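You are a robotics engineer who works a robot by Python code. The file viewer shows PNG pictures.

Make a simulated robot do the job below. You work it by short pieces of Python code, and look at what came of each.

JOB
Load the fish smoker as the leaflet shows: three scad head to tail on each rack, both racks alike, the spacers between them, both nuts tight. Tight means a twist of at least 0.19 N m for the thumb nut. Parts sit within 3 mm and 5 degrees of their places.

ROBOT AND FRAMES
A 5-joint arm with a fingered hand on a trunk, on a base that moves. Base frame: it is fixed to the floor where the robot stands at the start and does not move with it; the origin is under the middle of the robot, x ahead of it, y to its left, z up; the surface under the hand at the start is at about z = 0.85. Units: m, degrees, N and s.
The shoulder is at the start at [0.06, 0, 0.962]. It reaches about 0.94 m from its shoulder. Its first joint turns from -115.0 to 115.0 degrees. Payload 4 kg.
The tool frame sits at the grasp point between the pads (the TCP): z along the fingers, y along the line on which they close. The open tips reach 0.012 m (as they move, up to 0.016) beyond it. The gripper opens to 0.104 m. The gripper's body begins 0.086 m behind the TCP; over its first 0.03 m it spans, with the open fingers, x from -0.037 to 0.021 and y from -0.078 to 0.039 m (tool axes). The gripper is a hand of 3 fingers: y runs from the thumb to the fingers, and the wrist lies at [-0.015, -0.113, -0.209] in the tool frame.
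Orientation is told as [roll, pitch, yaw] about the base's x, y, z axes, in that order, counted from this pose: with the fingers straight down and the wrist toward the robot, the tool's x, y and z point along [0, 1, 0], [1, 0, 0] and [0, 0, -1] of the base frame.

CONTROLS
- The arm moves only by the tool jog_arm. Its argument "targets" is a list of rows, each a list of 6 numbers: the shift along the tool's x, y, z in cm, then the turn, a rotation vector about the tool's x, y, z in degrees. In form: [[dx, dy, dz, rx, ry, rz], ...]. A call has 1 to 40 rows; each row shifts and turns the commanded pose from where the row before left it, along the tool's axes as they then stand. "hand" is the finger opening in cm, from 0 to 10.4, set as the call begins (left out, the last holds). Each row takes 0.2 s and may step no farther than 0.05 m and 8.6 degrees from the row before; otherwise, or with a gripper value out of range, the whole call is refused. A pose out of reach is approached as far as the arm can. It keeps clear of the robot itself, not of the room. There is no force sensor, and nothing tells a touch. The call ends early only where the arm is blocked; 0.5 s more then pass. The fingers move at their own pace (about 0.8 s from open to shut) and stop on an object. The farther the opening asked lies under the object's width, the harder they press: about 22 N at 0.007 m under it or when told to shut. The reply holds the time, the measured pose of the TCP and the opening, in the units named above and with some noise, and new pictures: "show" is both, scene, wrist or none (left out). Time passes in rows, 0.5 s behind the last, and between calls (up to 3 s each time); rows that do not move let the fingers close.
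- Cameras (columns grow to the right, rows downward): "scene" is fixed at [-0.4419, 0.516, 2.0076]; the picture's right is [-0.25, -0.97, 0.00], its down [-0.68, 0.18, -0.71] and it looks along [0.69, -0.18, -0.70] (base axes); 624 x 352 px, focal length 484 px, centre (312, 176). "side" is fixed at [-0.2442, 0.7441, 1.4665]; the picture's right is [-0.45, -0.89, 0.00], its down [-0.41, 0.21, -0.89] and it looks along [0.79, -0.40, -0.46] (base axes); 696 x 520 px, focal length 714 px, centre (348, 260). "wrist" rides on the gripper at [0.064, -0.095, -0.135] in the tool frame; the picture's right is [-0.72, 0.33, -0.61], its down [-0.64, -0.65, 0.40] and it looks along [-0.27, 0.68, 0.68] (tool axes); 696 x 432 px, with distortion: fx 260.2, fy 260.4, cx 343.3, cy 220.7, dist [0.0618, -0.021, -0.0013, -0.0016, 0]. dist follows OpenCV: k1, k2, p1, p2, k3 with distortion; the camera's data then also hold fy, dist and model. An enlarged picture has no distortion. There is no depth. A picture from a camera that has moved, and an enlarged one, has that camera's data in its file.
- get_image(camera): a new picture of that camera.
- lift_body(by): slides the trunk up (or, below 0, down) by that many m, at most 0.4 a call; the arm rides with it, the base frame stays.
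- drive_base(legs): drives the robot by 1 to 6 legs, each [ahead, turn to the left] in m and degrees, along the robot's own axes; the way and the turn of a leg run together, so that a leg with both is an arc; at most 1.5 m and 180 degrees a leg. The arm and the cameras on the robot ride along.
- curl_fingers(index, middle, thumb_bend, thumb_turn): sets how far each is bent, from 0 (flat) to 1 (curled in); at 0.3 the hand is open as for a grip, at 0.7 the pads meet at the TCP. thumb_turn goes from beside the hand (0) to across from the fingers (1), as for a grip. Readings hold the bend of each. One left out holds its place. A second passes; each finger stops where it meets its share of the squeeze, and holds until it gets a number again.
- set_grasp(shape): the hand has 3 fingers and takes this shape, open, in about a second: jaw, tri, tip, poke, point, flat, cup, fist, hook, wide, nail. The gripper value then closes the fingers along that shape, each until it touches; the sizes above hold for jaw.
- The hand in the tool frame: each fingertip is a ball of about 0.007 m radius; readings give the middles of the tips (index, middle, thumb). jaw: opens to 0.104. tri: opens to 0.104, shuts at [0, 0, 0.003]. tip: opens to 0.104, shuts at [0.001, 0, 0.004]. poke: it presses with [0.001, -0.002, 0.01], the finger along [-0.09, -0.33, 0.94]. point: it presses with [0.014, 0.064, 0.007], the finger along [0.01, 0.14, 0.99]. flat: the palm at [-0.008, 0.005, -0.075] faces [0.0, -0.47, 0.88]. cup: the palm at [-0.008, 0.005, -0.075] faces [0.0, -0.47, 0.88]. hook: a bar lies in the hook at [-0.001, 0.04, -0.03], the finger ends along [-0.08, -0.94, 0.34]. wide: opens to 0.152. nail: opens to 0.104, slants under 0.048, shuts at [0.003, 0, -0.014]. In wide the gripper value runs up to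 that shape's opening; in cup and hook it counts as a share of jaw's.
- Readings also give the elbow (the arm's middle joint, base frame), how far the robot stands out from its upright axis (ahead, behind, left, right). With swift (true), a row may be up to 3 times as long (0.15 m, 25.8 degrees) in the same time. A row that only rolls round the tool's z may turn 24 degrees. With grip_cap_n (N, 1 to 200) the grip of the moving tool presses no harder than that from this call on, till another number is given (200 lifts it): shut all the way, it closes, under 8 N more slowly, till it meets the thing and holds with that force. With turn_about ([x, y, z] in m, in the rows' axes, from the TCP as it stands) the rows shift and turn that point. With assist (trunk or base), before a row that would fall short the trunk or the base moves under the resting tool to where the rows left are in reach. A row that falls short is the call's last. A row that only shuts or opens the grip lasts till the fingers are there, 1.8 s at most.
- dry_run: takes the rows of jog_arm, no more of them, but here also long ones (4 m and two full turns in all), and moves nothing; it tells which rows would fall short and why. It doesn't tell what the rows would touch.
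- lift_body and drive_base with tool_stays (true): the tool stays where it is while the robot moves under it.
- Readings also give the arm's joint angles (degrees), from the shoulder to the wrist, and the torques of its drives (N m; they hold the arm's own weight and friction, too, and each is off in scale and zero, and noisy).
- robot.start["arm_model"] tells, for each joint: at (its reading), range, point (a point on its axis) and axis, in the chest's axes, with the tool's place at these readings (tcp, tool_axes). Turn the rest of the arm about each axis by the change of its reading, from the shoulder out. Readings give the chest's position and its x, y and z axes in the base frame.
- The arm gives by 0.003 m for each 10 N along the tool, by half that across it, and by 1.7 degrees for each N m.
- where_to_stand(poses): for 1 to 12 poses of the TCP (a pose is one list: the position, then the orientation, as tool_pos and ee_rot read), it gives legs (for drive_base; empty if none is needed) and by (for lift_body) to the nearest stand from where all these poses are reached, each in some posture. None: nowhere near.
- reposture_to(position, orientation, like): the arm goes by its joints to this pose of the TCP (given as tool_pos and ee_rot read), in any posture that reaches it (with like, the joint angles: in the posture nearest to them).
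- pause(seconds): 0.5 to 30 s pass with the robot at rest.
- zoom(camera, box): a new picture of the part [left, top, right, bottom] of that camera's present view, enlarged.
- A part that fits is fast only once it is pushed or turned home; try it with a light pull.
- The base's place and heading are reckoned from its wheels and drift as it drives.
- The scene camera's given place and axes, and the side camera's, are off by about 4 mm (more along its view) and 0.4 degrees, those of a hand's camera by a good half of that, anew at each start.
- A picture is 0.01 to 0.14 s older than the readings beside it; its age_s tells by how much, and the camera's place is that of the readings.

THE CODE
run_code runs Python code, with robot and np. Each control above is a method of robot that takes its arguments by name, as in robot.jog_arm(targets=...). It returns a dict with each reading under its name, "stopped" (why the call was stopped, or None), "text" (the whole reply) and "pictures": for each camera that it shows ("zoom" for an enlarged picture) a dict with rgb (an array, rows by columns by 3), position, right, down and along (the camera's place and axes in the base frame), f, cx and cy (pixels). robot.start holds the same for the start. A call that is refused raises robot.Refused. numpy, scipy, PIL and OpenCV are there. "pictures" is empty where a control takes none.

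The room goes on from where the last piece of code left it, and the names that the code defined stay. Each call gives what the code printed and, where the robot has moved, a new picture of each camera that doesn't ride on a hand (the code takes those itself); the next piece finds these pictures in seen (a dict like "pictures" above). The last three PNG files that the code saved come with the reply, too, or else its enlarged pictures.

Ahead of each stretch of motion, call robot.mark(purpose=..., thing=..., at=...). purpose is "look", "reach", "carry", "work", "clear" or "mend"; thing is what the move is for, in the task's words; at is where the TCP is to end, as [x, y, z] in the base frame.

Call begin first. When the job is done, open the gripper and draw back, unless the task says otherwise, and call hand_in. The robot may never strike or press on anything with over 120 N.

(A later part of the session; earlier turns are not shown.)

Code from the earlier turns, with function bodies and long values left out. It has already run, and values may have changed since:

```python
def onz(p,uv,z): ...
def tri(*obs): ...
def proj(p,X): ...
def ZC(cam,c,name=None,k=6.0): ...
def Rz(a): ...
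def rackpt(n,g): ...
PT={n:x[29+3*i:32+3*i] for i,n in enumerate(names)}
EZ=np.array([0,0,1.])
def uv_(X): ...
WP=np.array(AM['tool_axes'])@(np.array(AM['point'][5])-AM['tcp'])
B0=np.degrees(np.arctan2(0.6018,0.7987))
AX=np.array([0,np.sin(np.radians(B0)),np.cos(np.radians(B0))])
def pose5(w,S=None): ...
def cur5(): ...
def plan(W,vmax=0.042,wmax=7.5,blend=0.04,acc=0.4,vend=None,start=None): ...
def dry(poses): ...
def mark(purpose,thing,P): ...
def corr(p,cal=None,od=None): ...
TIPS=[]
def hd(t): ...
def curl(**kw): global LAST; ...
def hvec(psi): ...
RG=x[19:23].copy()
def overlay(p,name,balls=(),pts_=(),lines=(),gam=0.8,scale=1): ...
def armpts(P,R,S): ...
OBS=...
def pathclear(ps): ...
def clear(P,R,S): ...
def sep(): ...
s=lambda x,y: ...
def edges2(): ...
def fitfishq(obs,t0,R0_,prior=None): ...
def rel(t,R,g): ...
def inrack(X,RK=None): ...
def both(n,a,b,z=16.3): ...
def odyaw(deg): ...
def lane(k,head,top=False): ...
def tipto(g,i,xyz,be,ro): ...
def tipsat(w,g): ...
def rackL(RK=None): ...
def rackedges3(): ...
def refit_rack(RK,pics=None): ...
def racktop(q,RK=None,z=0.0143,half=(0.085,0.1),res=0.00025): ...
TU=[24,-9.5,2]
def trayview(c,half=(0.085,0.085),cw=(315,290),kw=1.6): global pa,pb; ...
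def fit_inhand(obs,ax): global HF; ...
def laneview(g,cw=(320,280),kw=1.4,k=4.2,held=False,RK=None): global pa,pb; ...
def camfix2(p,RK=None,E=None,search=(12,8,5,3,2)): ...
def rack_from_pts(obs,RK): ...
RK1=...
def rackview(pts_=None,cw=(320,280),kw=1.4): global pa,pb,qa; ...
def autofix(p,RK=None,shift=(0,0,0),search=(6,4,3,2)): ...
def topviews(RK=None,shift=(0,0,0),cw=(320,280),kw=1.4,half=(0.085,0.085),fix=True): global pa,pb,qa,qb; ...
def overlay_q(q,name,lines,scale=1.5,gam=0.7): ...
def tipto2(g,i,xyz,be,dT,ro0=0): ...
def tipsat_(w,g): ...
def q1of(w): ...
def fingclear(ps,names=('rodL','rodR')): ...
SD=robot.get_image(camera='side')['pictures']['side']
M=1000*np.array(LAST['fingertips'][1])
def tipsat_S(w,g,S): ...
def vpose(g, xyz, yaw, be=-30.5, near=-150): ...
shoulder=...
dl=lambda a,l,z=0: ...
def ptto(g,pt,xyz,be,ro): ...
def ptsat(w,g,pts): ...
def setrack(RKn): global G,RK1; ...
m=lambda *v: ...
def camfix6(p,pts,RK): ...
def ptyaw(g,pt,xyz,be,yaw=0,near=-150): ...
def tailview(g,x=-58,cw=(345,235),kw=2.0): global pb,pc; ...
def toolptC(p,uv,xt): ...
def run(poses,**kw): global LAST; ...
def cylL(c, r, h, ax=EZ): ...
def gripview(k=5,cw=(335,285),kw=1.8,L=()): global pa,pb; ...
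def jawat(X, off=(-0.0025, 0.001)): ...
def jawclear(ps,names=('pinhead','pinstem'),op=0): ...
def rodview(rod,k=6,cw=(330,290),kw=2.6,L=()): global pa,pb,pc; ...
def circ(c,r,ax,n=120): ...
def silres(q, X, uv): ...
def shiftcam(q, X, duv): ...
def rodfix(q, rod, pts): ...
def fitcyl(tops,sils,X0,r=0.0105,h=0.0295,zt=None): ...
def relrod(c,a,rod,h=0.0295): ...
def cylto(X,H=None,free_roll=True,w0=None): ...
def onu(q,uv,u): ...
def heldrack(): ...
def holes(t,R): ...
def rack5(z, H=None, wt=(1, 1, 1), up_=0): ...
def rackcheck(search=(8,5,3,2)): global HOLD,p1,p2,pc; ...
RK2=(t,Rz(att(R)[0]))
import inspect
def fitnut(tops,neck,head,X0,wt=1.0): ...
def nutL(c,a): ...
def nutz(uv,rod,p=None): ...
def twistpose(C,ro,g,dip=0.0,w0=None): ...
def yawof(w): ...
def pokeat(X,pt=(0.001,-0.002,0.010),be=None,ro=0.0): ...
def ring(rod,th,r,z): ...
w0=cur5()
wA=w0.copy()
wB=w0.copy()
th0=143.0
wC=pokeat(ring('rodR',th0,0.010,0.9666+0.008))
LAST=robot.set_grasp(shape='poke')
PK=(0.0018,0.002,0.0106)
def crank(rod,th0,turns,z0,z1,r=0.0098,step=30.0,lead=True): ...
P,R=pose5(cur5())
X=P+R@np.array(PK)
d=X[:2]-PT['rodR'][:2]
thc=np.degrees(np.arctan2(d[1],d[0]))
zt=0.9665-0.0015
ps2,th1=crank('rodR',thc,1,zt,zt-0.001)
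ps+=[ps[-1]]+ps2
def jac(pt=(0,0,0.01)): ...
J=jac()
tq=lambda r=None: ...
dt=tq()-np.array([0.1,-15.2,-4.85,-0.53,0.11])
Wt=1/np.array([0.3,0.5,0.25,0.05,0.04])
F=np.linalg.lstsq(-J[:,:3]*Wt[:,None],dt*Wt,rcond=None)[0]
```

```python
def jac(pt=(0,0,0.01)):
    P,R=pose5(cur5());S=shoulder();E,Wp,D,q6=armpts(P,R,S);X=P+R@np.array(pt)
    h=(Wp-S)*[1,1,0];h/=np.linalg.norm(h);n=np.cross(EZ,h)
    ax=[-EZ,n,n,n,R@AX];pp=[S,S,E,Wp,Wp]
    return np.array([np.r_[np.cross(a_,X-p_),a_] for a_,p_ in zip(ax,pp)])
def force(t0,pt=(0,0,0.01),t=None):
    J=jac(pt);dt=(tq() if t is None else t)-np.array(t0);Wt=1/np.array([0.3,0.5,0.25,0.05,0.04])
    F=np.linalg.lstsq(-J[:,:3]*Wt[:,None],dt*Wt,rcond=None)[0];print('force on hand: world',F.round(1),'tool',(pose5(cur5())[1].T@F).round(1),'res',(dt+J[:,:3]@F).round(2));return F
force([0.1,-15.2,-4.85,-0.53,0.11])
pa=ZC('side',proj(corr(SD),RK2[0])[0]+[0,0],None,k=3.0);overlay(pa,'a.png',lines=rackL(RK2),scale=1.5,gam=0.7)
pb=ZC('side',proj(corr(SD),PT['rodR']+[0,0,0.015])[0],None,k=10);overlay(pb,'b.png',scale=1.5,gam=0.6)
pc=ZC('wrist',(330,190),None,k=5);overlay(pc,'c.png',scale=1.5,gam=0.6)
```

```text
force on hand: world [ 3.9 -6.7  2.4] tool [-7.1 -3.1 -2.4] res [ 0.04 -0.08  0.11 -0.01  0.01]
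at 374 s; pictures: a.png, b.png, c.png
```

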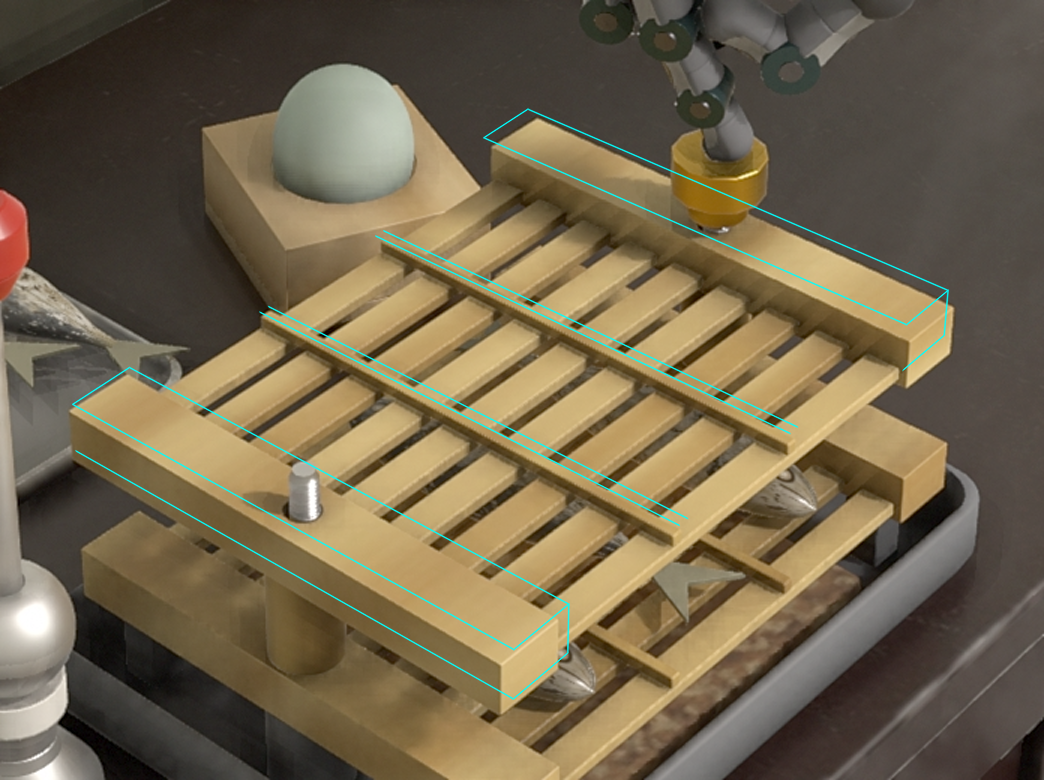

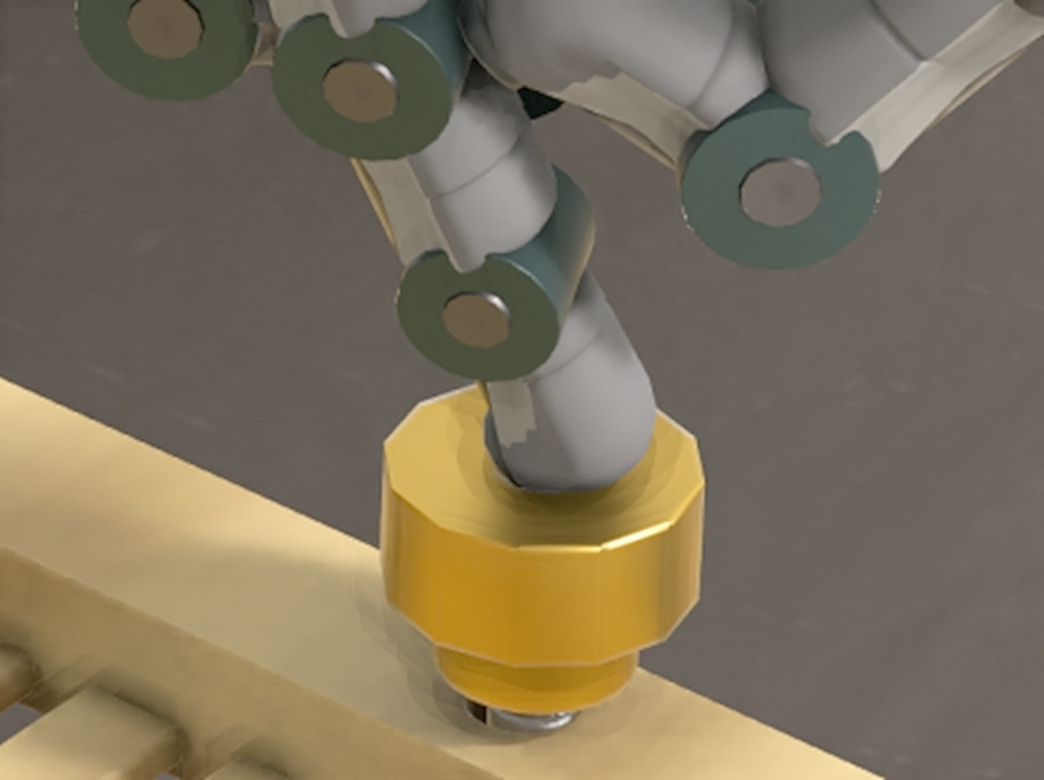

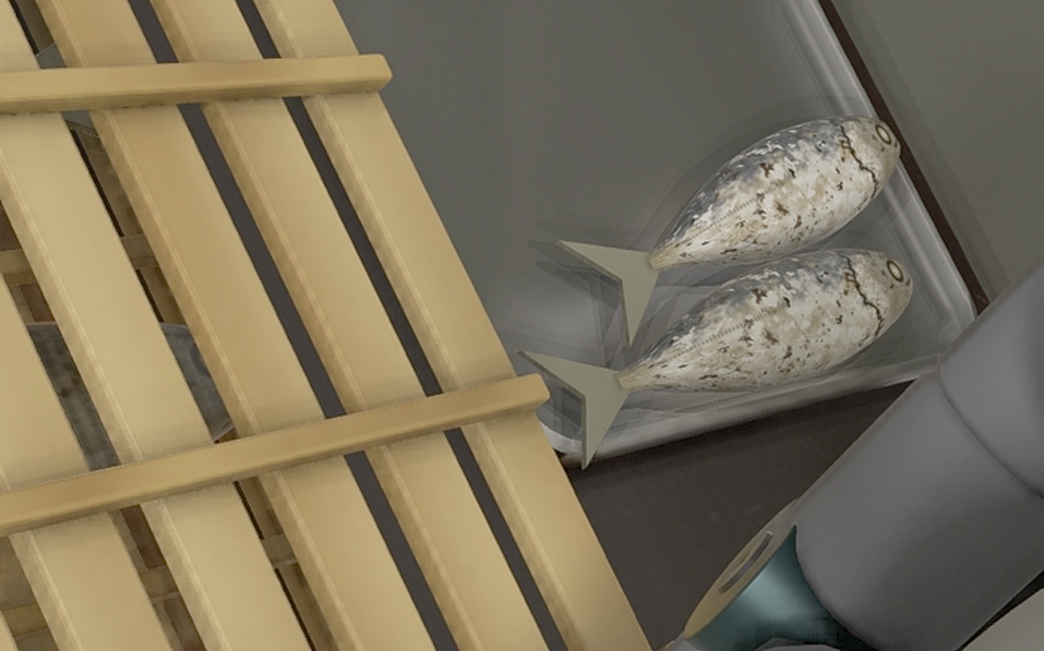

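```python
print(TU,M,AX,WP)
for kw,b,t in TIPS: print(kw if kw=='wait' else {k[:8]:v for k,v in kw.items()},b,(np.array(t)*1000).round(1).tolist())
```

```text
[24, -9.5, 2] [-9.7  1.1 -1.9] [0.     0.6018 0.7987] [-0.0151 -0.1134 -0.2093]
{'index': 0.82, 'middle': 0.76, 'thumb_be': 0.45, 'thumb_tu': 0.97} [0.41, 0.39, 0.36, 0.97] [[11.1, 45.9, 0.9], [-12.7, 48.5, 0.2], [3.3, -53.5, 2.4]]
{'index': 0.73, 'middle': 1.0, 'thumb_be': 0.7, 'thumb_tu': 0.55} [0.76, 0.88, 0.71, 0.85] [[5.6, -4.8, -4.2], [-10.4, -21.0, -33.1], [25.9, -10.6, 2.3]]
wait [0.73, 0.91, 0.7, 0.77] [[5.3, 0.1, -0.2], [-10.0, -18.4, -41.3], [35.2, -10.2, -0.3]]
{'index': 0.72, 'thumb_be': 0.76, 'thumb_tu': 0.68} [0.72, 0.99, 0.77, 0.75] [[5.0, 2.1, 1.1], [-9.0, -8.5, -56.2], [37.2, 1.6, -6.6]]
{'thumb_be': 0.75, 'thumb_tu': 0.55} [0.72, 1.0, 0.78, 0.71] [[5.0, 2.1, 1.1], [-10.1, -7.0, -57.7], [44.1, 0.1, -7.0]]
{'thumb_be': 0.74, 'thumb_tu': 0.42} [0.72, 1.0, 0.79, 0.71] [[5.0, 2.1, 1.1], [-10.1, -7.0, -57.7], [46.0, -1.3, -8.3]]
{'thumb_be': 0.74, 'thumb_tu': 0.9} [0.72, 1.0, 0.76, 0.81] [[5.3, 3.7, 1.6], [-10.1, -7.0, -57.7], [36.9, -5.2, -5.4]]
wait [0.72, 1.0, 0.76, 0.81] [[6.8, 2.8, 0.9], [-10.1, -7.0, -57.7], [37.7, -5.3, -4.1]]
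{'thumb_be': 0.74, 'thumb_tu': 0.78} [0.71, 1.0, 0.7, 0.76] [[6.5, 5.9, 2.3], [-10.1, -7.0, -57.7], [39.2, -4.5, -2.9]]
{'thumb_be': 0.72, 'thumb_tu': 0.45} [0.73, 1.0, 0.65, 0.79] [[7.0, 0.6, 1.4], [-10.1, -7.0, -57.7], [33.1, -9.6, -3.3]]
{'index': 0.75, 'middle': 1.0, 'thumb_be': 0.64, 'thumb_tu': 0.5} [0.75, 0.79, 0.65, 0.86] [[5.7, -3.6, -2.4], [-9.9, -9.4, -14.8], [24.7, -16.9, 1.9]]
{'thumb_be': 0.72, 'thumb_tu': 0.58} [0.75, 1.0, 0.76, 0.68] [[5.7, -3.6, -2.4], [-11.0, -6.6, -57.5], [48.6, -3.1, -8.0]]
{'thumb_be': 0.715, 'thumb_tu': 0.71} [0.75, 1.0, 0.43, 0.74] [[4.8, -4.4, -3.6], [-11.0, -6.6, -57.5], [44.1, -10.1, -4.9]]
wait [0.76, 1.0, 0.43, 0.74] [[5.0, -5.7, -3.3], [-11.0, -6.6, -57.5], [44.9, -9.0, -4.6]]
{'thumb_be': 0.72, 'thumb_tu': 0.55} [0.75, 1.0, 0.74, 0.75] [[4.3, -4.3, -2.6], [-11.0, -6.6, -57.5], [42.8, -6.1, -4.6]]
wait [0.75, 1.0, 0.74, 0.75] [[4.3, -4.3, -2.6], [-11.0, -6.6, -57.5], [42.8, -6.1, -4.6]]
{'thumb_be': 0.73, 'thumb_tu': 0.8} [0.76, 1.0, 0.42, 0.8] [[5.4, -5.8, -4.7], [-11.0, -6.6, -57.5], [37.1, -11.2, -1.9]]
wait [0.76, 1.0, 0.42, 0.81] [[6.0, -7.0, -5.4], [-11.0, -6.6, -57.5], [37.1, -11.2, -1.9]]
{'index': 0.57, 'middle': 0.71, 'thumb_be': 0.62, 'thumb_tu': 0.82} [0.57, 0.86, 0.63, 0.87] [[6.3, 24.4, 4.2], [-8.7, -5.1, -34.2], [22.8, -20.6, 1.6]]
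wait [0.56, 0.82, 0.63, 0.87] [[6.3, 24.4, 4.2], [-8.8, -6.3, -24.7], [22.8, -20.6, 1.6]]
{'middle': 0.71, 'thumb_be': 0.668, 'thumb_tu': 0.752} [0.56, 0.75, 0.67, 0.81] [[6.3, 24.4, 4.2], [-9.8, -2.1, -7.4], [31.3, -16.8, 1.4]]
{'index': 0.495, 'middle': 0.728, 'thumb_be': 0.71, 'thumb_tu': 0.745} [0.49, 0.72, 0.71, 0.8] [[6.4, 33.5, 3.7], [-10.8, 1.6, 0.9], [31.6, -8.5, -0.3]]
{'thumb_be': 0.705, 'thumb_tu': 0.72} [0.49, 0.72, 0.72, 0.77] [[6.4, 33.5, 3.7], [-10.8, 1.6, 0.9], [35.1, -10.7, -0.2]]
{'middle': 0.745} [0.49, 0.74, 0.72, 0.77] [[6.4, 33.5, 3.7], [-9.6, -0.9, -3.3], [35.1, -10.7, -0.2]]
{'thumb_be': 0.725, 'thumb_tu': 0.85} [0.49, 0.75, 0.75, 0.82] [[6.4, 33.5, 3.7], [-10.1, -1.9, -3.9], [28.8, -7.3, -0.7]]
wait [0.51, 0.75, 0.66, 0.86] [[5.5, 32.0, 4.0], [-11.0, -4.0, -6.3], [24.4, -10.5, 1.3]]
{'thumb_be': 0.67, 'thumb_tu': 0.74} [0.51, 0.77, 0.66, 0.77] [[5.5, 32.0, 4.0], [-9.5, -5.8, -8.4], [36.5, -17.9, 0.3]]
{'index': 0.82, 'middle': 0.72} [0.68, 0.73, 0.66, 0.78] [[7.1, 13.7, 0.8], [-10.7, 2.3, -1.1], [34.0, -13.4, 0.1]]
wait [0.74, 0.72, 0.67, 0.79] [[6.1, 1.2, -4.9], [-10.7, 3.3, 0.2], [34.0, -13.4, 0.1]]
wait [0.8, 0.72, 0.67, 0.78] [[4.9, -13.7, -15.2], [-10.7, 3.3, 0.2], [35.2, -13.9, -0.1]]
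{'thumb_be': 0.712, 'thumb_tu': 0.85} [0.82, 0.72, 0.69, 0.86] [[4.7, -14.0, -18.3], [-10.4, 2.8, 1.3], [26.5, -8.1, 0.2]]
wait [0.82, 0.72, 0.7, 0.87] [[4.7, -14.0, -18.3], [-11.0, 3.2, 0.1], [24.8, -8.6, 2.2]]
{'index': 0.808, 'middle': 0.7, 'thumb_be': 0.675, 'thumb_tu': 0.75} [0.8, 0.7, 0.68, 0.87] [[5.4, -11.2, -13.8], [-11.0, 7.2, 4.2], [24.1, -13.7, 2.6]]
wait [0.8, 0.7, 0.68, 0.86] [[5.4, -11.2, -13.8], [-11.0, 7.2, 4.2], [25.0, -13.8, 1.6]]
{'thumb_be': 0.665, 'thumb_tu': 0.745} [0.8, 0.7, 0.68, 0.85] [[5.4, -11.2, -13.8], [-11.0, 7.2, 4.2], [25.7, -15.6, 2.8]]
{'thumb_be': 0.722, 'thumb_tu': 0.85} [0.8, 0.71, 0.74, 0.88] [[4.1, -11.1, -13.9], [-11.8, 4.5, 2.2], [24.5, 2.6, -2.5]]
{'thumb_be': 0.68, 'thumb_tu': 0.755} [0.8, 0.69, 0.69, 0.82] [[3.5, -12.6, -13.4], [-10.2, 6.5, 5.0], [29.9, -13.7, 1.2]]
{'thumb_be': 0.7, 'thumb_tu': 0.86} [0.8, 0.7, 0.7, 0.89] [[3.5, -12.6, -13.4], [-11.9, 5.2, 3.7], [21.7, -10.1, 2.4]]
{'thumb_be': 0.685, 'thumb_tu': 0.775} [0.8, 0.7, 0.68, 0.89] [[3.5, -12.6, -13.4], [-12.1, 4.8, 3.5], [20.8, -13.3, 3.4]]
{'thumb_be': 0.7, 'thumb_tu': 0.93} [0.8, 0.69, 0.7, 0.92] [[3.7, -11.0, -13.9], [-12.9, 8.0, 4.7], [17.3, -10.2, 3.2]]
wait [0.8, 0.68, 0.7, 0.92] [[3.7, -11.0, -13.9], [-12.9, 8.0, 4.7], [17.3, -8.9, 3.2]]
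{'thumb_be': 0.668, 'thumb_tu': 0.875} [0.8, 0.66, 0.67, 0.92] [[3.5, -12.2, -13.8], [-13.2, 10.1, 5.8], [17.4, -15.4, 3.3]]
{'index': 1.0, 'middle': 0.738, 'thumb_be': 0.68, 'thumb_tu': 0.765} [0.87, 0.73, 0.69, 0.83] [[3.2, -17.9, -30.5], [-10.5, 0.7, -0.6], [29.8, -12.9, 0.7]]
{'thumb_be': 0.7, 'thumb_tu': 0.915} [1.0, 0.71, 0.7, 0.92] [[5.8, -4.8, -58.6], [-9.9, 5.9, 0.1], [19.4, -11.4, 3.5]]
wait [1.0, 0.71, 0.7, 0.92] [[5.8, -4.8, -58.6], [-9.9, 5.9, 0.1], [18.8, -11.1, 3.8]]
{'thumb_be': 0.675, 'thumb_tu': 0.865} [1.0, 0.71, 0.69, 0.88] [[5.8, -4.8, -58.6], [-10.0, 7.1, 0.7], [23.9, -16.0, 2.8]]
{'thumb_be': 0.668, 'thumb_tu': 0.795} [1.0, 0.71, 0.66, 0.85] [[5.8, -4.8, -58.6], [-9.7, 7.5, 0.7], [26.3, -16.2, 1.8]]
{'thumb_be': 0.755, 'thumb_tu': 0.795} [1.0, 0.71, 0.81, 0.83] [[5.8, -4.8, -58.6], [-9.7, 7.5, 0.7], [25.1, -0.1, -2.0]]
{'middle': 0.585, 'thumb_be': 0.68, 'thumb_tu': 0.765} [1.0, 0.58, 0.67, 0.83] [[5.8, -4.8, -58.6], [-11.0, 23.0, 4.5], [28.0, -12.2, 0.0]]
{'middle': 0.738, 'thumb_be': 0.68, 'thumb_tu': 0.755} [1.0, 0.73, 0.39, 0.79] [[5.8, -4.8, -58.6], [-9.7, 1.1, -1.9], [31.6, -13.4, 0.3]]
{'thumb_be': 0.7, 'thumb_tu': 0.915} [1.0, 0.72, 0.69, 0.92] [[5.8, -4.8, -58.6], [-10.6, 4.3, 0.0], [18.6, -11.1, 3.1]]
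wait [1.0, 0.72, 0.7, 0.92] [[5.8, -4.8, -58.6], [-11.7, 5.0, -0.4], [18.6, -11.1, 3.1]]
{'thumb_be': 0.67, 'thumb_tu': 0.86} [1.0, 0.73, 0.44, 0.9] [[5.8, -4.8, -58.6], [-10.2, 1.0, -1.5], [18.2, -14.6, 3.4]]
{'middle': 0.45} [1.0, 0.54, 0.68, 0.92] [[5.8, -4.8, -58.6], [-10.8, 28.3, 3.8], [18.3, -13.9, 3.2]]
at 374 s; pictures: none, as the robot has not moved
```

```python
w0=cur5()
wa=w0+[0.0013,-0.0022,0.0006,0,0];wb=w0+[0.0022,-0.0038,0.003,0,0];wc=w0+[0.0025,-0.0045,0.010,0,0];wd=w0+[0.0025,-0.0045,0.022,-2,-3];we=w0+[0.0025,-0.0045,0.030,-5,-7]
ps=[pose5(w) for w in (wa,wb,wc,wd,we)]
mark('mend','thumb nut',we)
if dry(ps): run(ps)
print(LAST['fingertips'],tq())
curl(index=1.0,middle=0.738,thumb_bend=0.68,thumb_turn=0.69)
RKn=refit_rack(RK2)
print(RK2[0])
rodview('rodR')
```

```text
5 rows: every row is in reach
t 376.1 stopped None | true [0.4223 0.3153 1.0037] uv [0.51   0.1328] rpy [-3.8  5.1 59. ] | err mm [ 0.4 -0.2 -0.9] deg [ 0.  -0.1 -0.2]
   w 0.0 bend [0.71, 0.93, 1.0, 1.0] tips [[0.0012, 0.0012, 0.0029], [-0.0091, -0.0043, -0.0473], [0.0058, -0.0031, -0.0403]] q [ 59.3  31.9 107.8   8.1  -7.1] tq [  0.12 -15.78  -4.8   -0.51   0.22] trunk [-0.714, 0.276]
[[0.0012, 0.0012, 0.0029], [-0.0091, -0.0043, -0.0473], [0.0058, -0.0031, -0.0403]] [  0.12 -15.78  -4.8   -0.51   0.22]
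bend [0.73, 0.85, 0.88, 0.79] w 0.0146 stopped None tips [[0.0057, -0.0016, 0.0], [-0.0092, -0.0072, -0.032], [0.026, 0.0068, -0.0188]]
   x,h,d [[5.7, -1.3, -1.0], [-9.2, 13.5, -29.9], [26.0, 16.7, -10.9]]
edges 27 median 0.37 t [0.3896 0.3947 0.9258] yaw,far-down,left-up [22.65  0.    0.  ]
[0.3919 0.3948 0.9258]
at 377 s; pictures: scene, side, a.png, b.png, c.png
```

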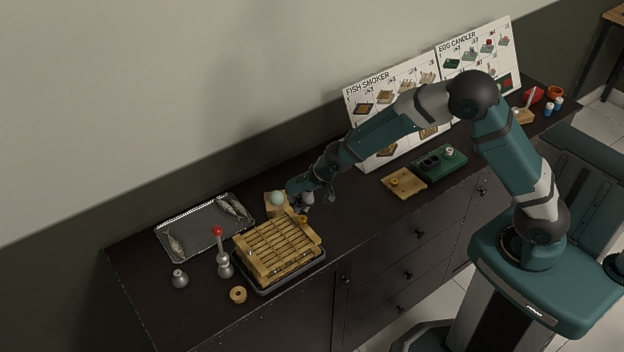

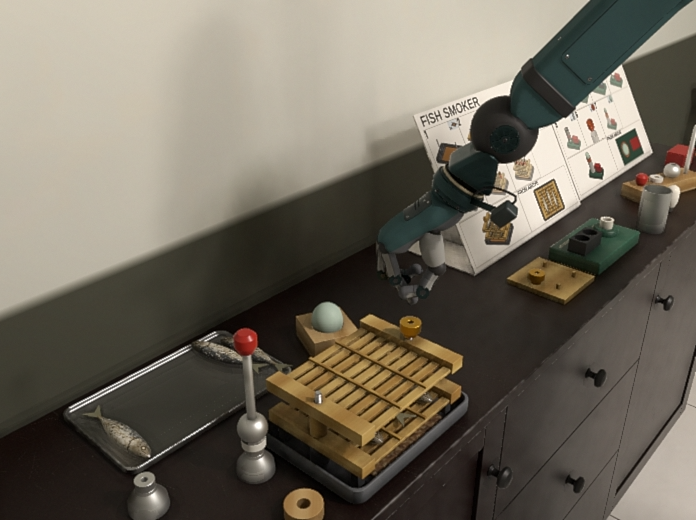

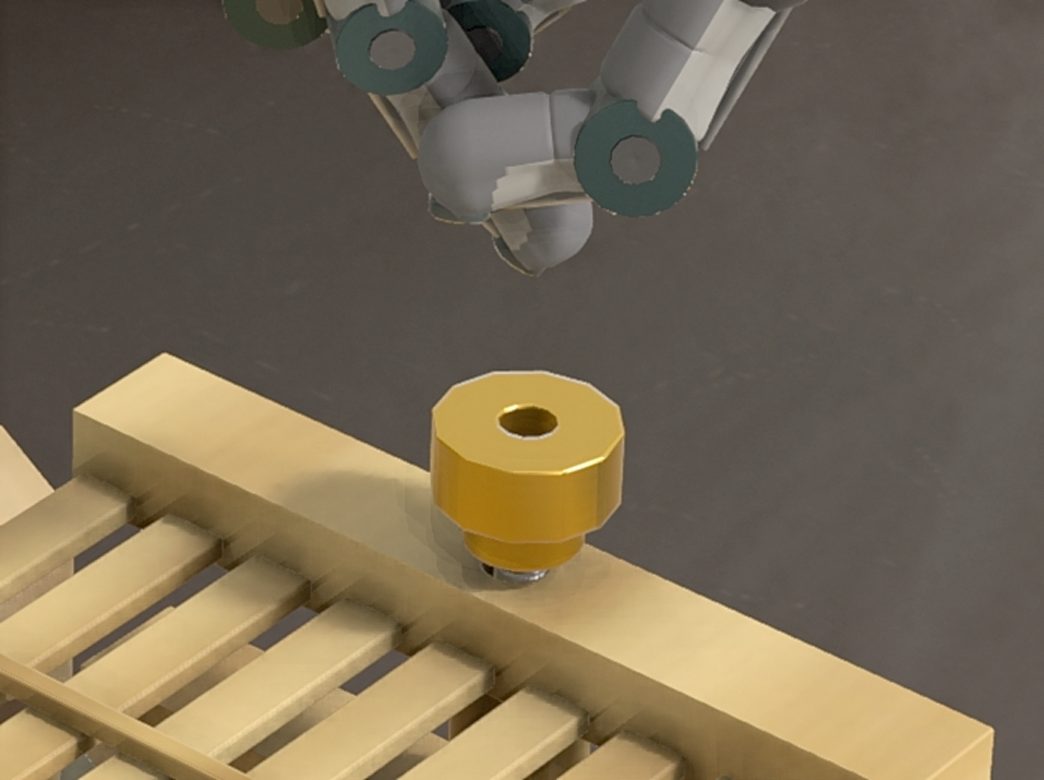

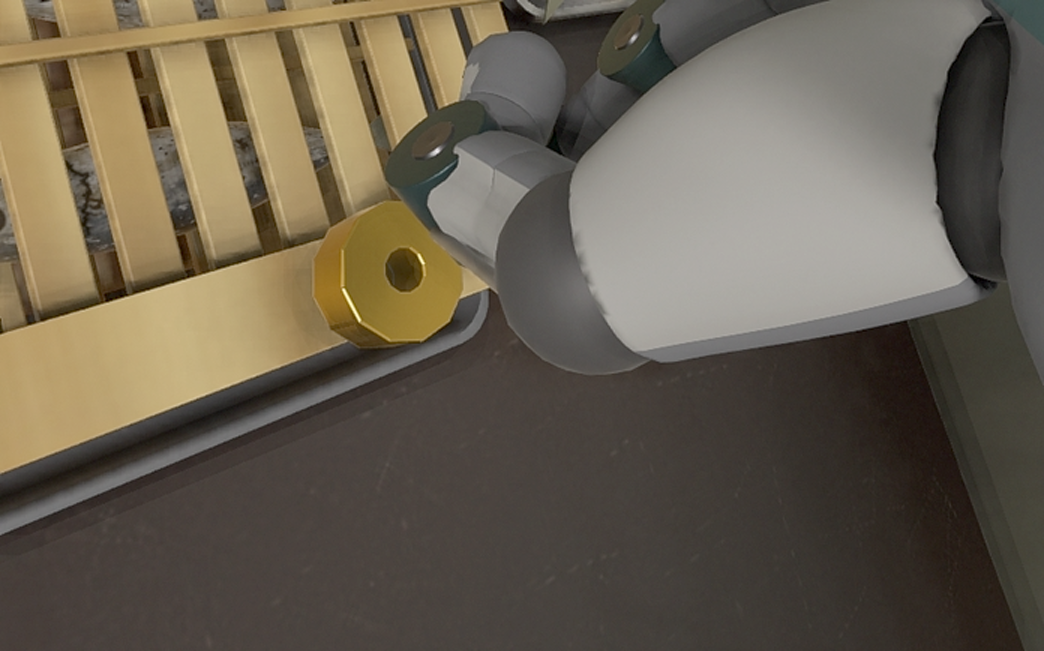

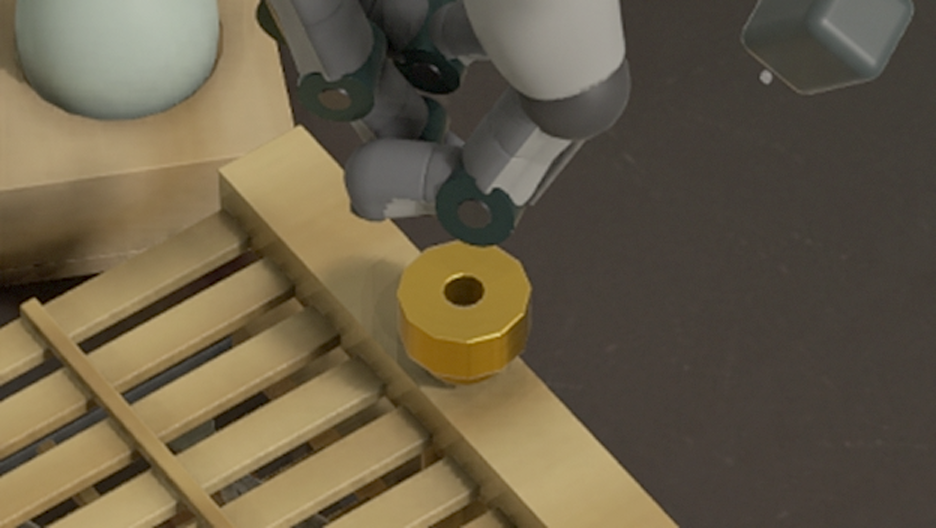

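```python
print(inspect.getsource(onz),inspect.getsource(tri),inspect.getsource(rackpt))
X1=onz(corr(pa),s(528,421.5),0.9665) if False else None
def hit(p,uv,z):
    q=corr(p);d=q['along']+q['right']*(uv[0]-q['cx'])/q['f']+q['down']*(uv[1]-q['cy'])/q['f'];return q['position']+d*(z-q['position'][2])/d[2]
A=hit(pa,s(528,421.5),0.9665);B=hit(pc,s(463.5,291),0.9665);Cc=hit(pb,s(405.5,270),0.9665);print(A,B,Cc,PT['rodR'])
print('rail corners',hit(pa,s(165,353),0.9413),hit(pa,s(73,412),0.9413),hit(pa,s(993,727),0.9413))
print('old',[RK2[0]+RK2[1]@rackpt(n,RG) for n in ('Rfr','Rfl','Rnr')])
pl=ZC('side',proj(corr(SD),PT['rodL'])[0],None,k=6);overlay(pl,'a.png',scale=1.5,gam=0.65,lines=rackL(RK2))
```

```text
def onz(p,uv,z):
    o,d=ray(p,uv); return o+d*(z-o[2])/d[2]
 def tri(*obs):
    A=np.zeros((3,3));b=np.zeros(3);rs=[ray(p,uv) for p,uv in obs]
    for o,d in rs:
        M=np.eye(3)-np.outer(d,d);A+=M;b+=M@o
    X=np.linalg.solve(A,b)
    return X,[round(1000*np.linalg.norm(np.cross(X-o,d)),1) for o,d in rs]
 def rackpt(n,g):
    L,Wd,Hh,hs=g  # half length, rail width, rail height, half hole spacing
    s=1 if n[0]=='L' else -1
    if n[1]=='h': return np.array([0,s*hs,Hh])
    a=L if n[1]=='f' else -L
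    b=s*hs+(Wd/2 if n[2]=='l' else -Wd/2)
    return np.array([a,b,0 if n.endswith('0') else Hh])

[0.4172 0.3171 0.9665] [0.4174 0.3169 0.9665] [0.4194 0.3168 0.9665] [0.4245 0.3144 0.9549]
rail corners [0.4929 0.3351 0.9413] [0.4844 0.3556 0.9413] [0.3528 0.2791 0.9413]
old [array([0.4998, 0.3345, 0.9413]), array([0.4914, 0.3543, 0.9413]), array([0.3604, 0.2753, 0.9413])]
at 377 s; pictures: a.png
```

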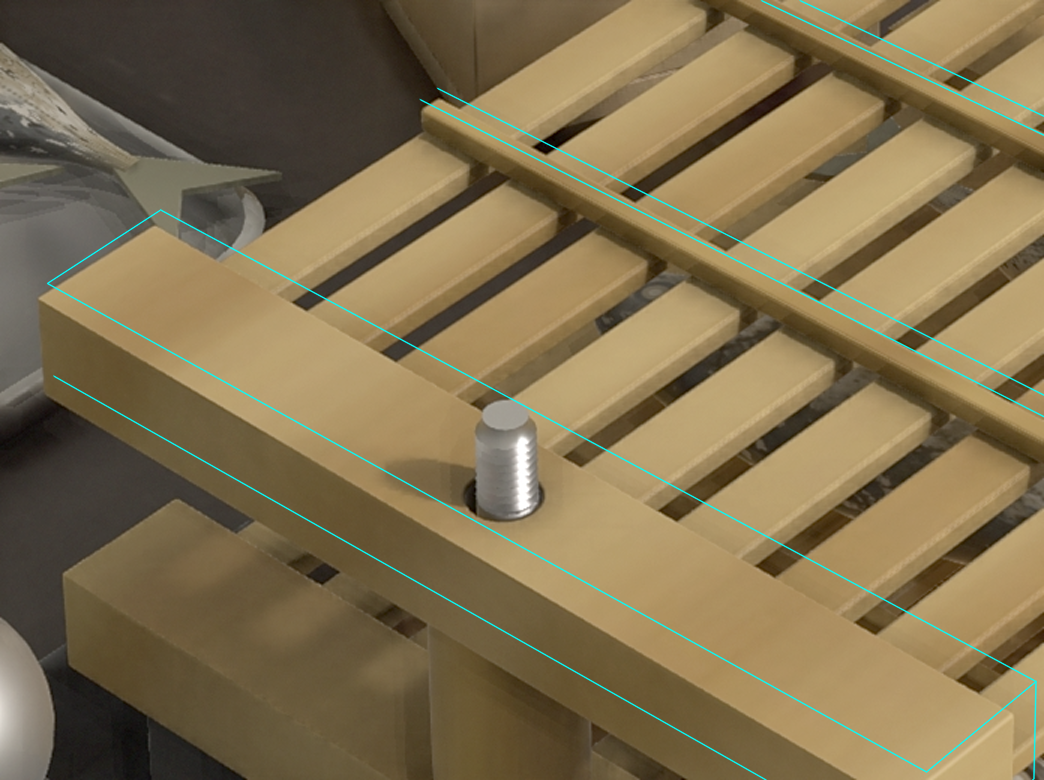

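```python
def setrods(L,Rr):
    global RK1,RK2
    o=[PT['rodL'][:2].copy(),PT['rodR'][:2].copy()];n=[np.array(L[:2]),np.array(Rr[:2])]
    an=lambda p:np.degrees(np.arctan2(*(p[0]-p[1])[::-1]));Q=Rz(an(n)-an(o));c0=np.r_[(o[0]+o[1])/2,0];c1=np.r_[(n[0]+n[1])/2,0]
    print('shift mm',((c1-c0)*1000).round(1),'turn',round(an(n)-an(o),2),'span',np.linalg.norm(n[0]-n[1]).round(4),np.linalg.norm(o[0]-o[1]).round(4))
    T=lambda X:c1+Q@(X-c0)
    RK1=(T(RK1[0]),Q@RK1[1]);RK2=(T(RK2[0]),Q@RK2[1])
    for k,p in zip(('rodL','rodR'),n):
        PT[k]=np.r_[p,0.9549];OBS[k]=(np.r_[p,0.895],np.r_[p,0.951],0.004)
Lr=hit(pl,s(505.3,414.5),0.9549);print(Lr,PT['rodL'])
setrods(Lr,(A+B)/2)
RK2=refit_rack(RK2)
print(uv_(PT['rodL']),uv_(PT['rodR']))
def spinpose(X,ro,g,be=0.0):
    w=np.r_[X,be,ro]
    for i in range(6): w[:3]=X-pose5(w)[1]@g
    return w
gP=np.array([0.0072,-0.0042,0.0005])
for rod in ('rodR','rodL'):
    X=np.r_[PT[rod][:2],0.957]
    for ro in range(-170,171,34):
        w=spinpose(X,ro,gP);P,R=pose5(w);print(rod,ro,round(yawof(w)),clear(P,R,shoulder()))
```

```text
[0.3538 0.4783 0.9549] [0.3571 0.4742 0.9549]
shift mm [-5.2  3.4  0. ] turn -1.37 span 0.1734 0.1735
edges 269 median 0.5 t [0.3867 0.3979 0.9258] yaw,far-down,left-up [21.7  0.   0. ]
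[0.5081 0.3096 0.9549] [0.506  0.1363 0.9549]
rodR -170 -132 (0.046, 'thumb', 'rodR', 'D', 0.525, 'q6', 49)
rodR -136 -164 (0.046, 'thumb', 'rodR', 'D', 0.547, 'q6', 51)
rodR -102 162 (0.046, 'thumb', 'rodR', 'D', 0.573, 'q6', 55)
rodR -68 126 (0.046, 'thumb', 'rodR', 'D', 0.595, 'q6', 58)
rodR -34 89 (0.046, 'thumb', 'rodR', 'D', 0.606, 'q6', 60)
rodR 0 53 (0.046, 'thumb', 'rodR', 'D', 0.599, 'q6', 59)
rodR 34 17 (0.046, 'thumb', 'rodR', 'D', 0.579, 'q6', 56)
rodR 68 -17 (0.046, 'thumb', 'rodR', 'D', 0.553, 'q6', 52)
rodR 102 -50 (0.046, 'thumb', 'rodR', 'D', 0.53, 'q6', 49)
rodR 136 -82 (0.046, 'thumb', 'rodR', 'D', 0.517, 'q6', 48)
rodR 170 -113 (0.046, 'thumb', 'rodR', 'D', 0.518, 'q6', 48)
rodL -170 -120 (0.046, 'thumb', 'rodL', 'D', 0.637, 'q6', 65)
rodL -136 -153 (0.046, 'thumb', 'rodL', 'D', 0.659, 'q6', 70)
rodL -102 173 (0.046, 'thumb', 'rodL', 'D', 0.685, 'q6', 78)
rodL -68 138 unreachable
rodL -34 102 unreachable
rodL 0 66 unreachable
rodL 34 30 (0.017, 'palm', 'pinhead', 'D', 0.691, 'q6', 81)
rodL 68 -4 (0.033, 'thumb', 'pinhead', 'D', 0.665, 'q6', 72)
rodL 102 -37 (0.04, 'thumb', 'pinhead', 'D', 0.642, 'q6', 66)
rodL 136 -69 (0.046, 'thumb', 'rodL', 'D', 0.629, 'q6', 64)
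rodL 170 -101 (0.046, 'thumb', 'rodL', 'D', 0.63, 'q6', 64)
at 377 s; pictures: 1023_zoom.png, 1024_zoom.png, 1025_zoom.png
```

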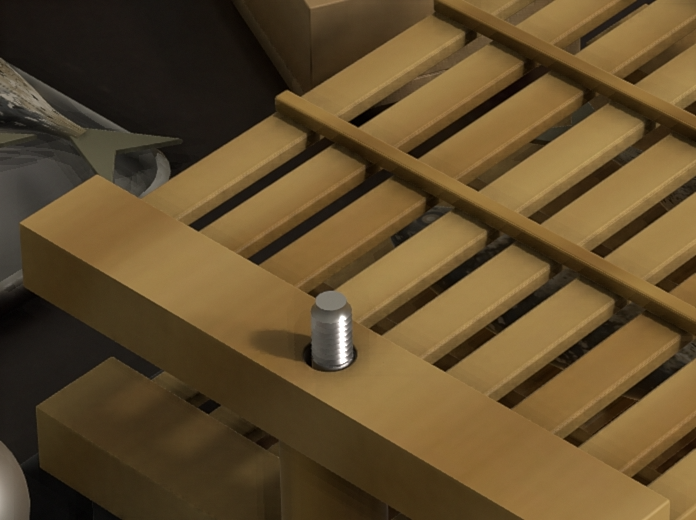

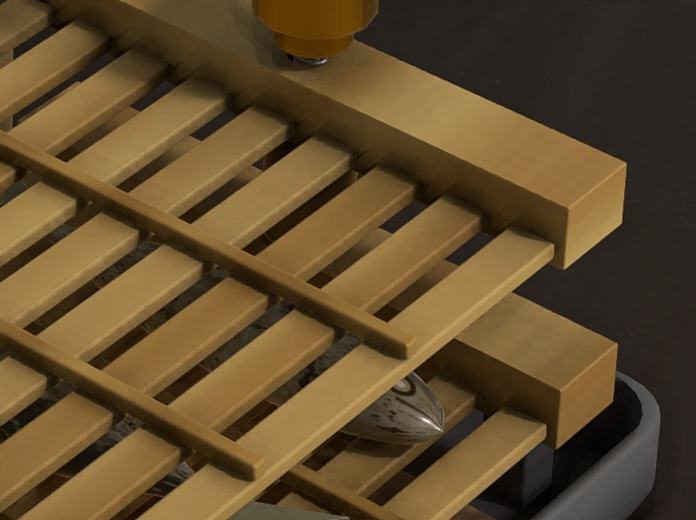

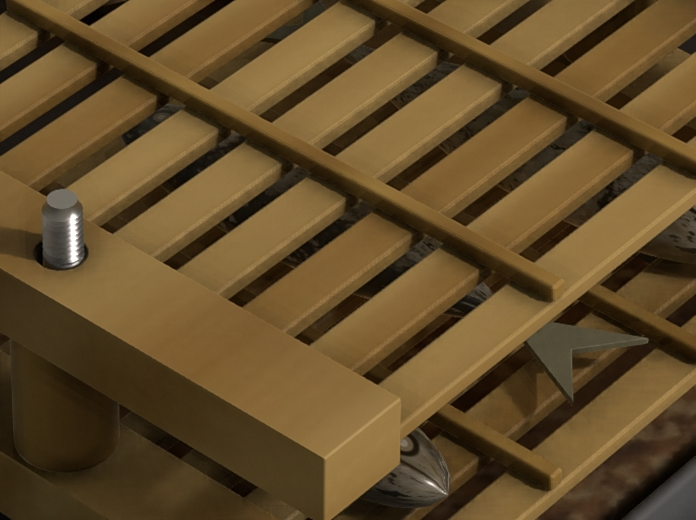

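```python
w=spinpose(np.r_[PT['rodR'][:2],0.9665+0.019],-10,gP)
ps=plan([w],wmax=5.0);pathclear(ps)
mark('reach','thumb nut',w)
if dry(ps): run(ps)
print(hd(LAST['fingertips']).round(1).tolist());sep()
rodview('rodR',cw=(340,260))
```

```text
clearance (0.074, 'thumb', 'rodR', 'D', 0.603, 'q6', 62) max D 0.603 q6 16 62
9 rows: every row is in reach
t 379.7 stopped None | true [0.4266 0.3166 0.9824] uv [0.5145 0.1324] rpy [-0.  37.2 63.6] | err mm [ 1.2 -0.5 -1. ] deg [-0.2  0.1 -0. ]
   w 0.0279 bend [0.85, 0.73, 0.69, 0.74] tips [[0.005, -0.018, -0.0249], [-0.0094, 0.0007, -0.002], [0.0382, -0.0112, -0.0024]] q [ 59.2  51.5  72.1  56.6 -10. ] tq [  0.55 -19.34  -5.8    0.12   0.04] trunk [-0.714, 0.276]
[[5.0, 0.6, -30.7], [-9.4, 1.8, -1.2], [38.2, -7.5, -8.7]]
   sep 49.1 tips [[5.0, -18.0, -24.9], [-9.4, 0.7, -2.0], [38.2, -11.2, -2.4]] tq [  0.55 -19.34  -5.8    0.12   0.04]
at 380 s; pictures: scene, side, a.png, b.png, c.png
```

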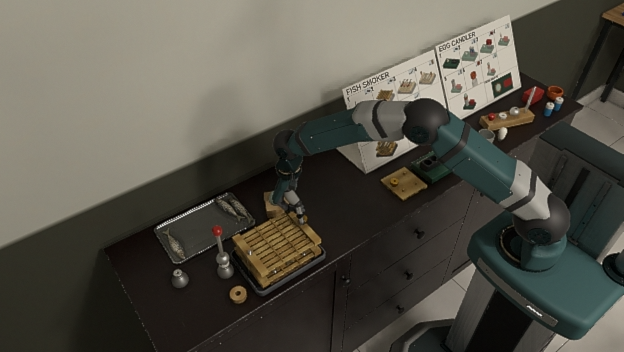

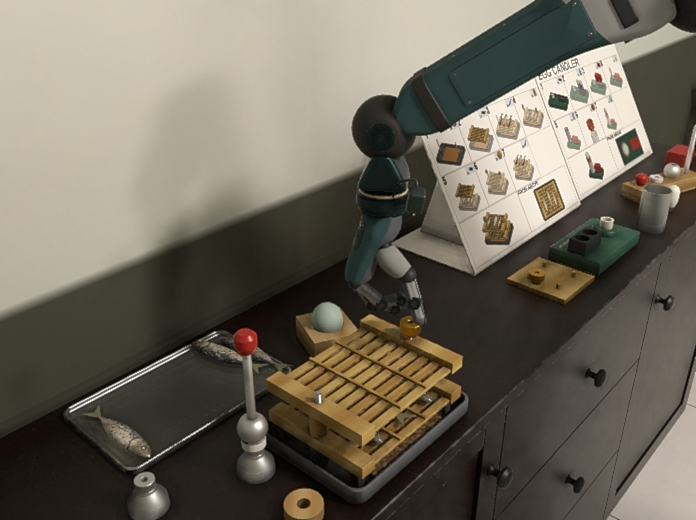

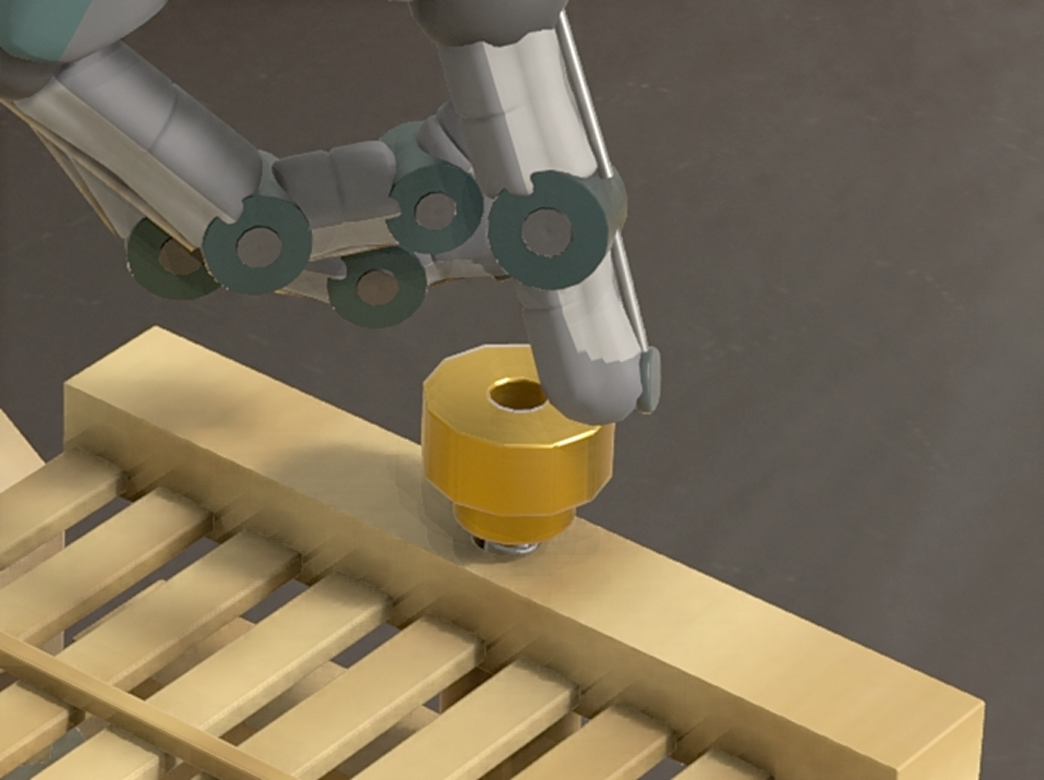

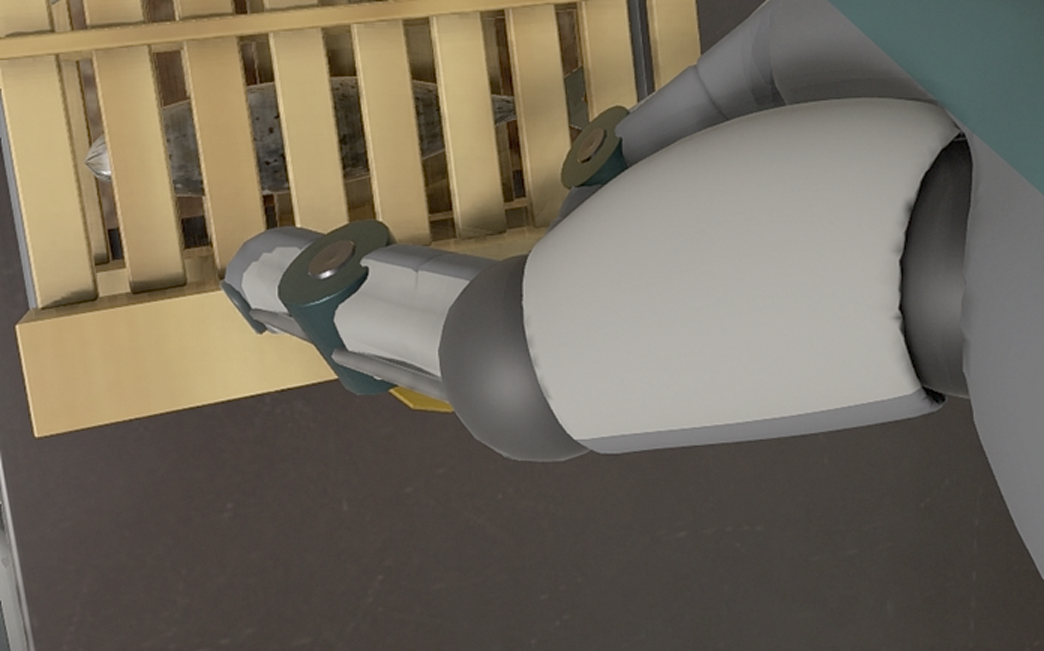

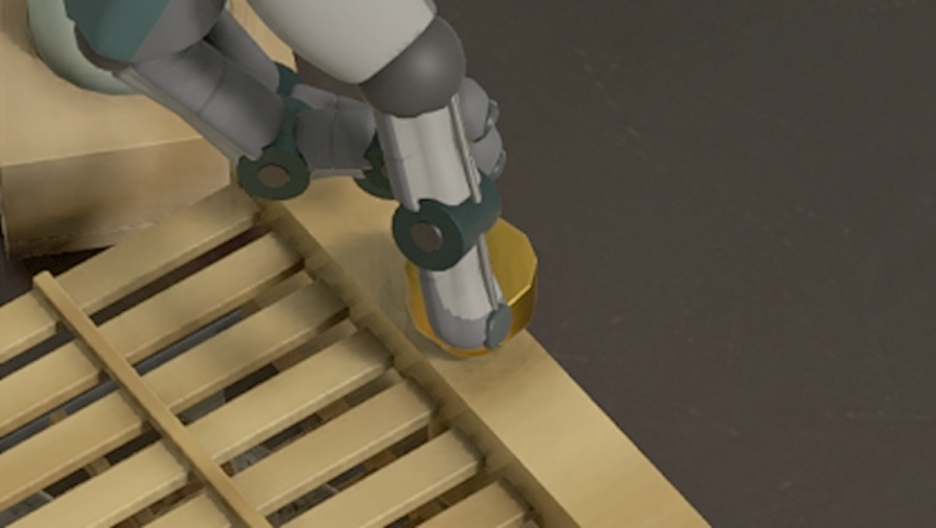

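```python
def xhd(x,h,d): return np.array([x,AX[2]*h+AX[1]*d,-AX[1]*h+AX[2]*d])/1000
gO=xhd(13.5,-3.2,-2.3);gC=xhd(8.6,-3.0,-2.3)
NZ={'rodR':0.9665}
def headmid(rod): return np.r_[PT[rod][:2],NZ[rod]-0.006]
X=headmid('rodR')
W=[spinpose(X+[0,0,0.012],-10,gO),spinpose(X,-10,gO),spinpose(X,-10,gC)]
ps=plan(W,vmax=0.008,blend=0.004);print(len(ps))
mark('reach','thumb nut',W[-1])
if dry(ps): run(ps)
t_free=tq();print(hd(LAST['fingertips']).round(1).tolist())
curl(middle=0.75,thumb_bend=0.70,thumb_turn=0.90)
sep();force(t_free)
rodview('rodR',cw=(340,260))
```

```text
6
6 rows: every row is in reach
t 381.4 stopped None | true [0.4259 0.3148 0.9585] uv [0.5132 0.1309] rpy [ 0.1 37.4 63.5] | err mm [-0.4 -1.1  0.3] deg [-0.3  0.3 -0. ]
   w 0.0421 bend [0.94, 0.73, 0.69, 0.74] tips [[0.0041, -0.0145, -0.047], [-0.0117, 0.0001, -0.0017], [0.0382, -0.0112, -0.0024]] q [ 59.4  53.6  72.6  54.1 -10.2] tq [ -1.34 -19.98  -5.56  -0.09   0.15] trunk [-0.714, 0.276]
[[4.1, 16.7, -46.3], [-11.7, 1.1, -1.3], [38.2, -7.5, -8.7]]
bend [1.0, 0.75, 0.4, 0.87] w 0.0477 stopped None tips [[0.0062, -0.0051, -0.0577], [-0.0113, -0.003, -0.0038], [0.0216, -0.0124, 0.0029]]
   x,h,d [[6.2, 30.6, -49.2], [-11.3, -0.1, -4.8], [21.6, -11.6, -5.1]]
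   sep 34.9 tips [[6.2, -5.1, -57.7], [-11.3, -3.0, -3.8], [21.6, -12.4, 2.9]] tq [  0.88 -20.65  -5.92  -0.17  -0.04]
force on hand: world [-3.6  2.1 -0.8] tool [4.1 0.7 0.5] res [-0.07 -0.11  0.05 -0.   -0.02]
at 383 s; pictures: scene, side, a.png, b.png, c.png
```

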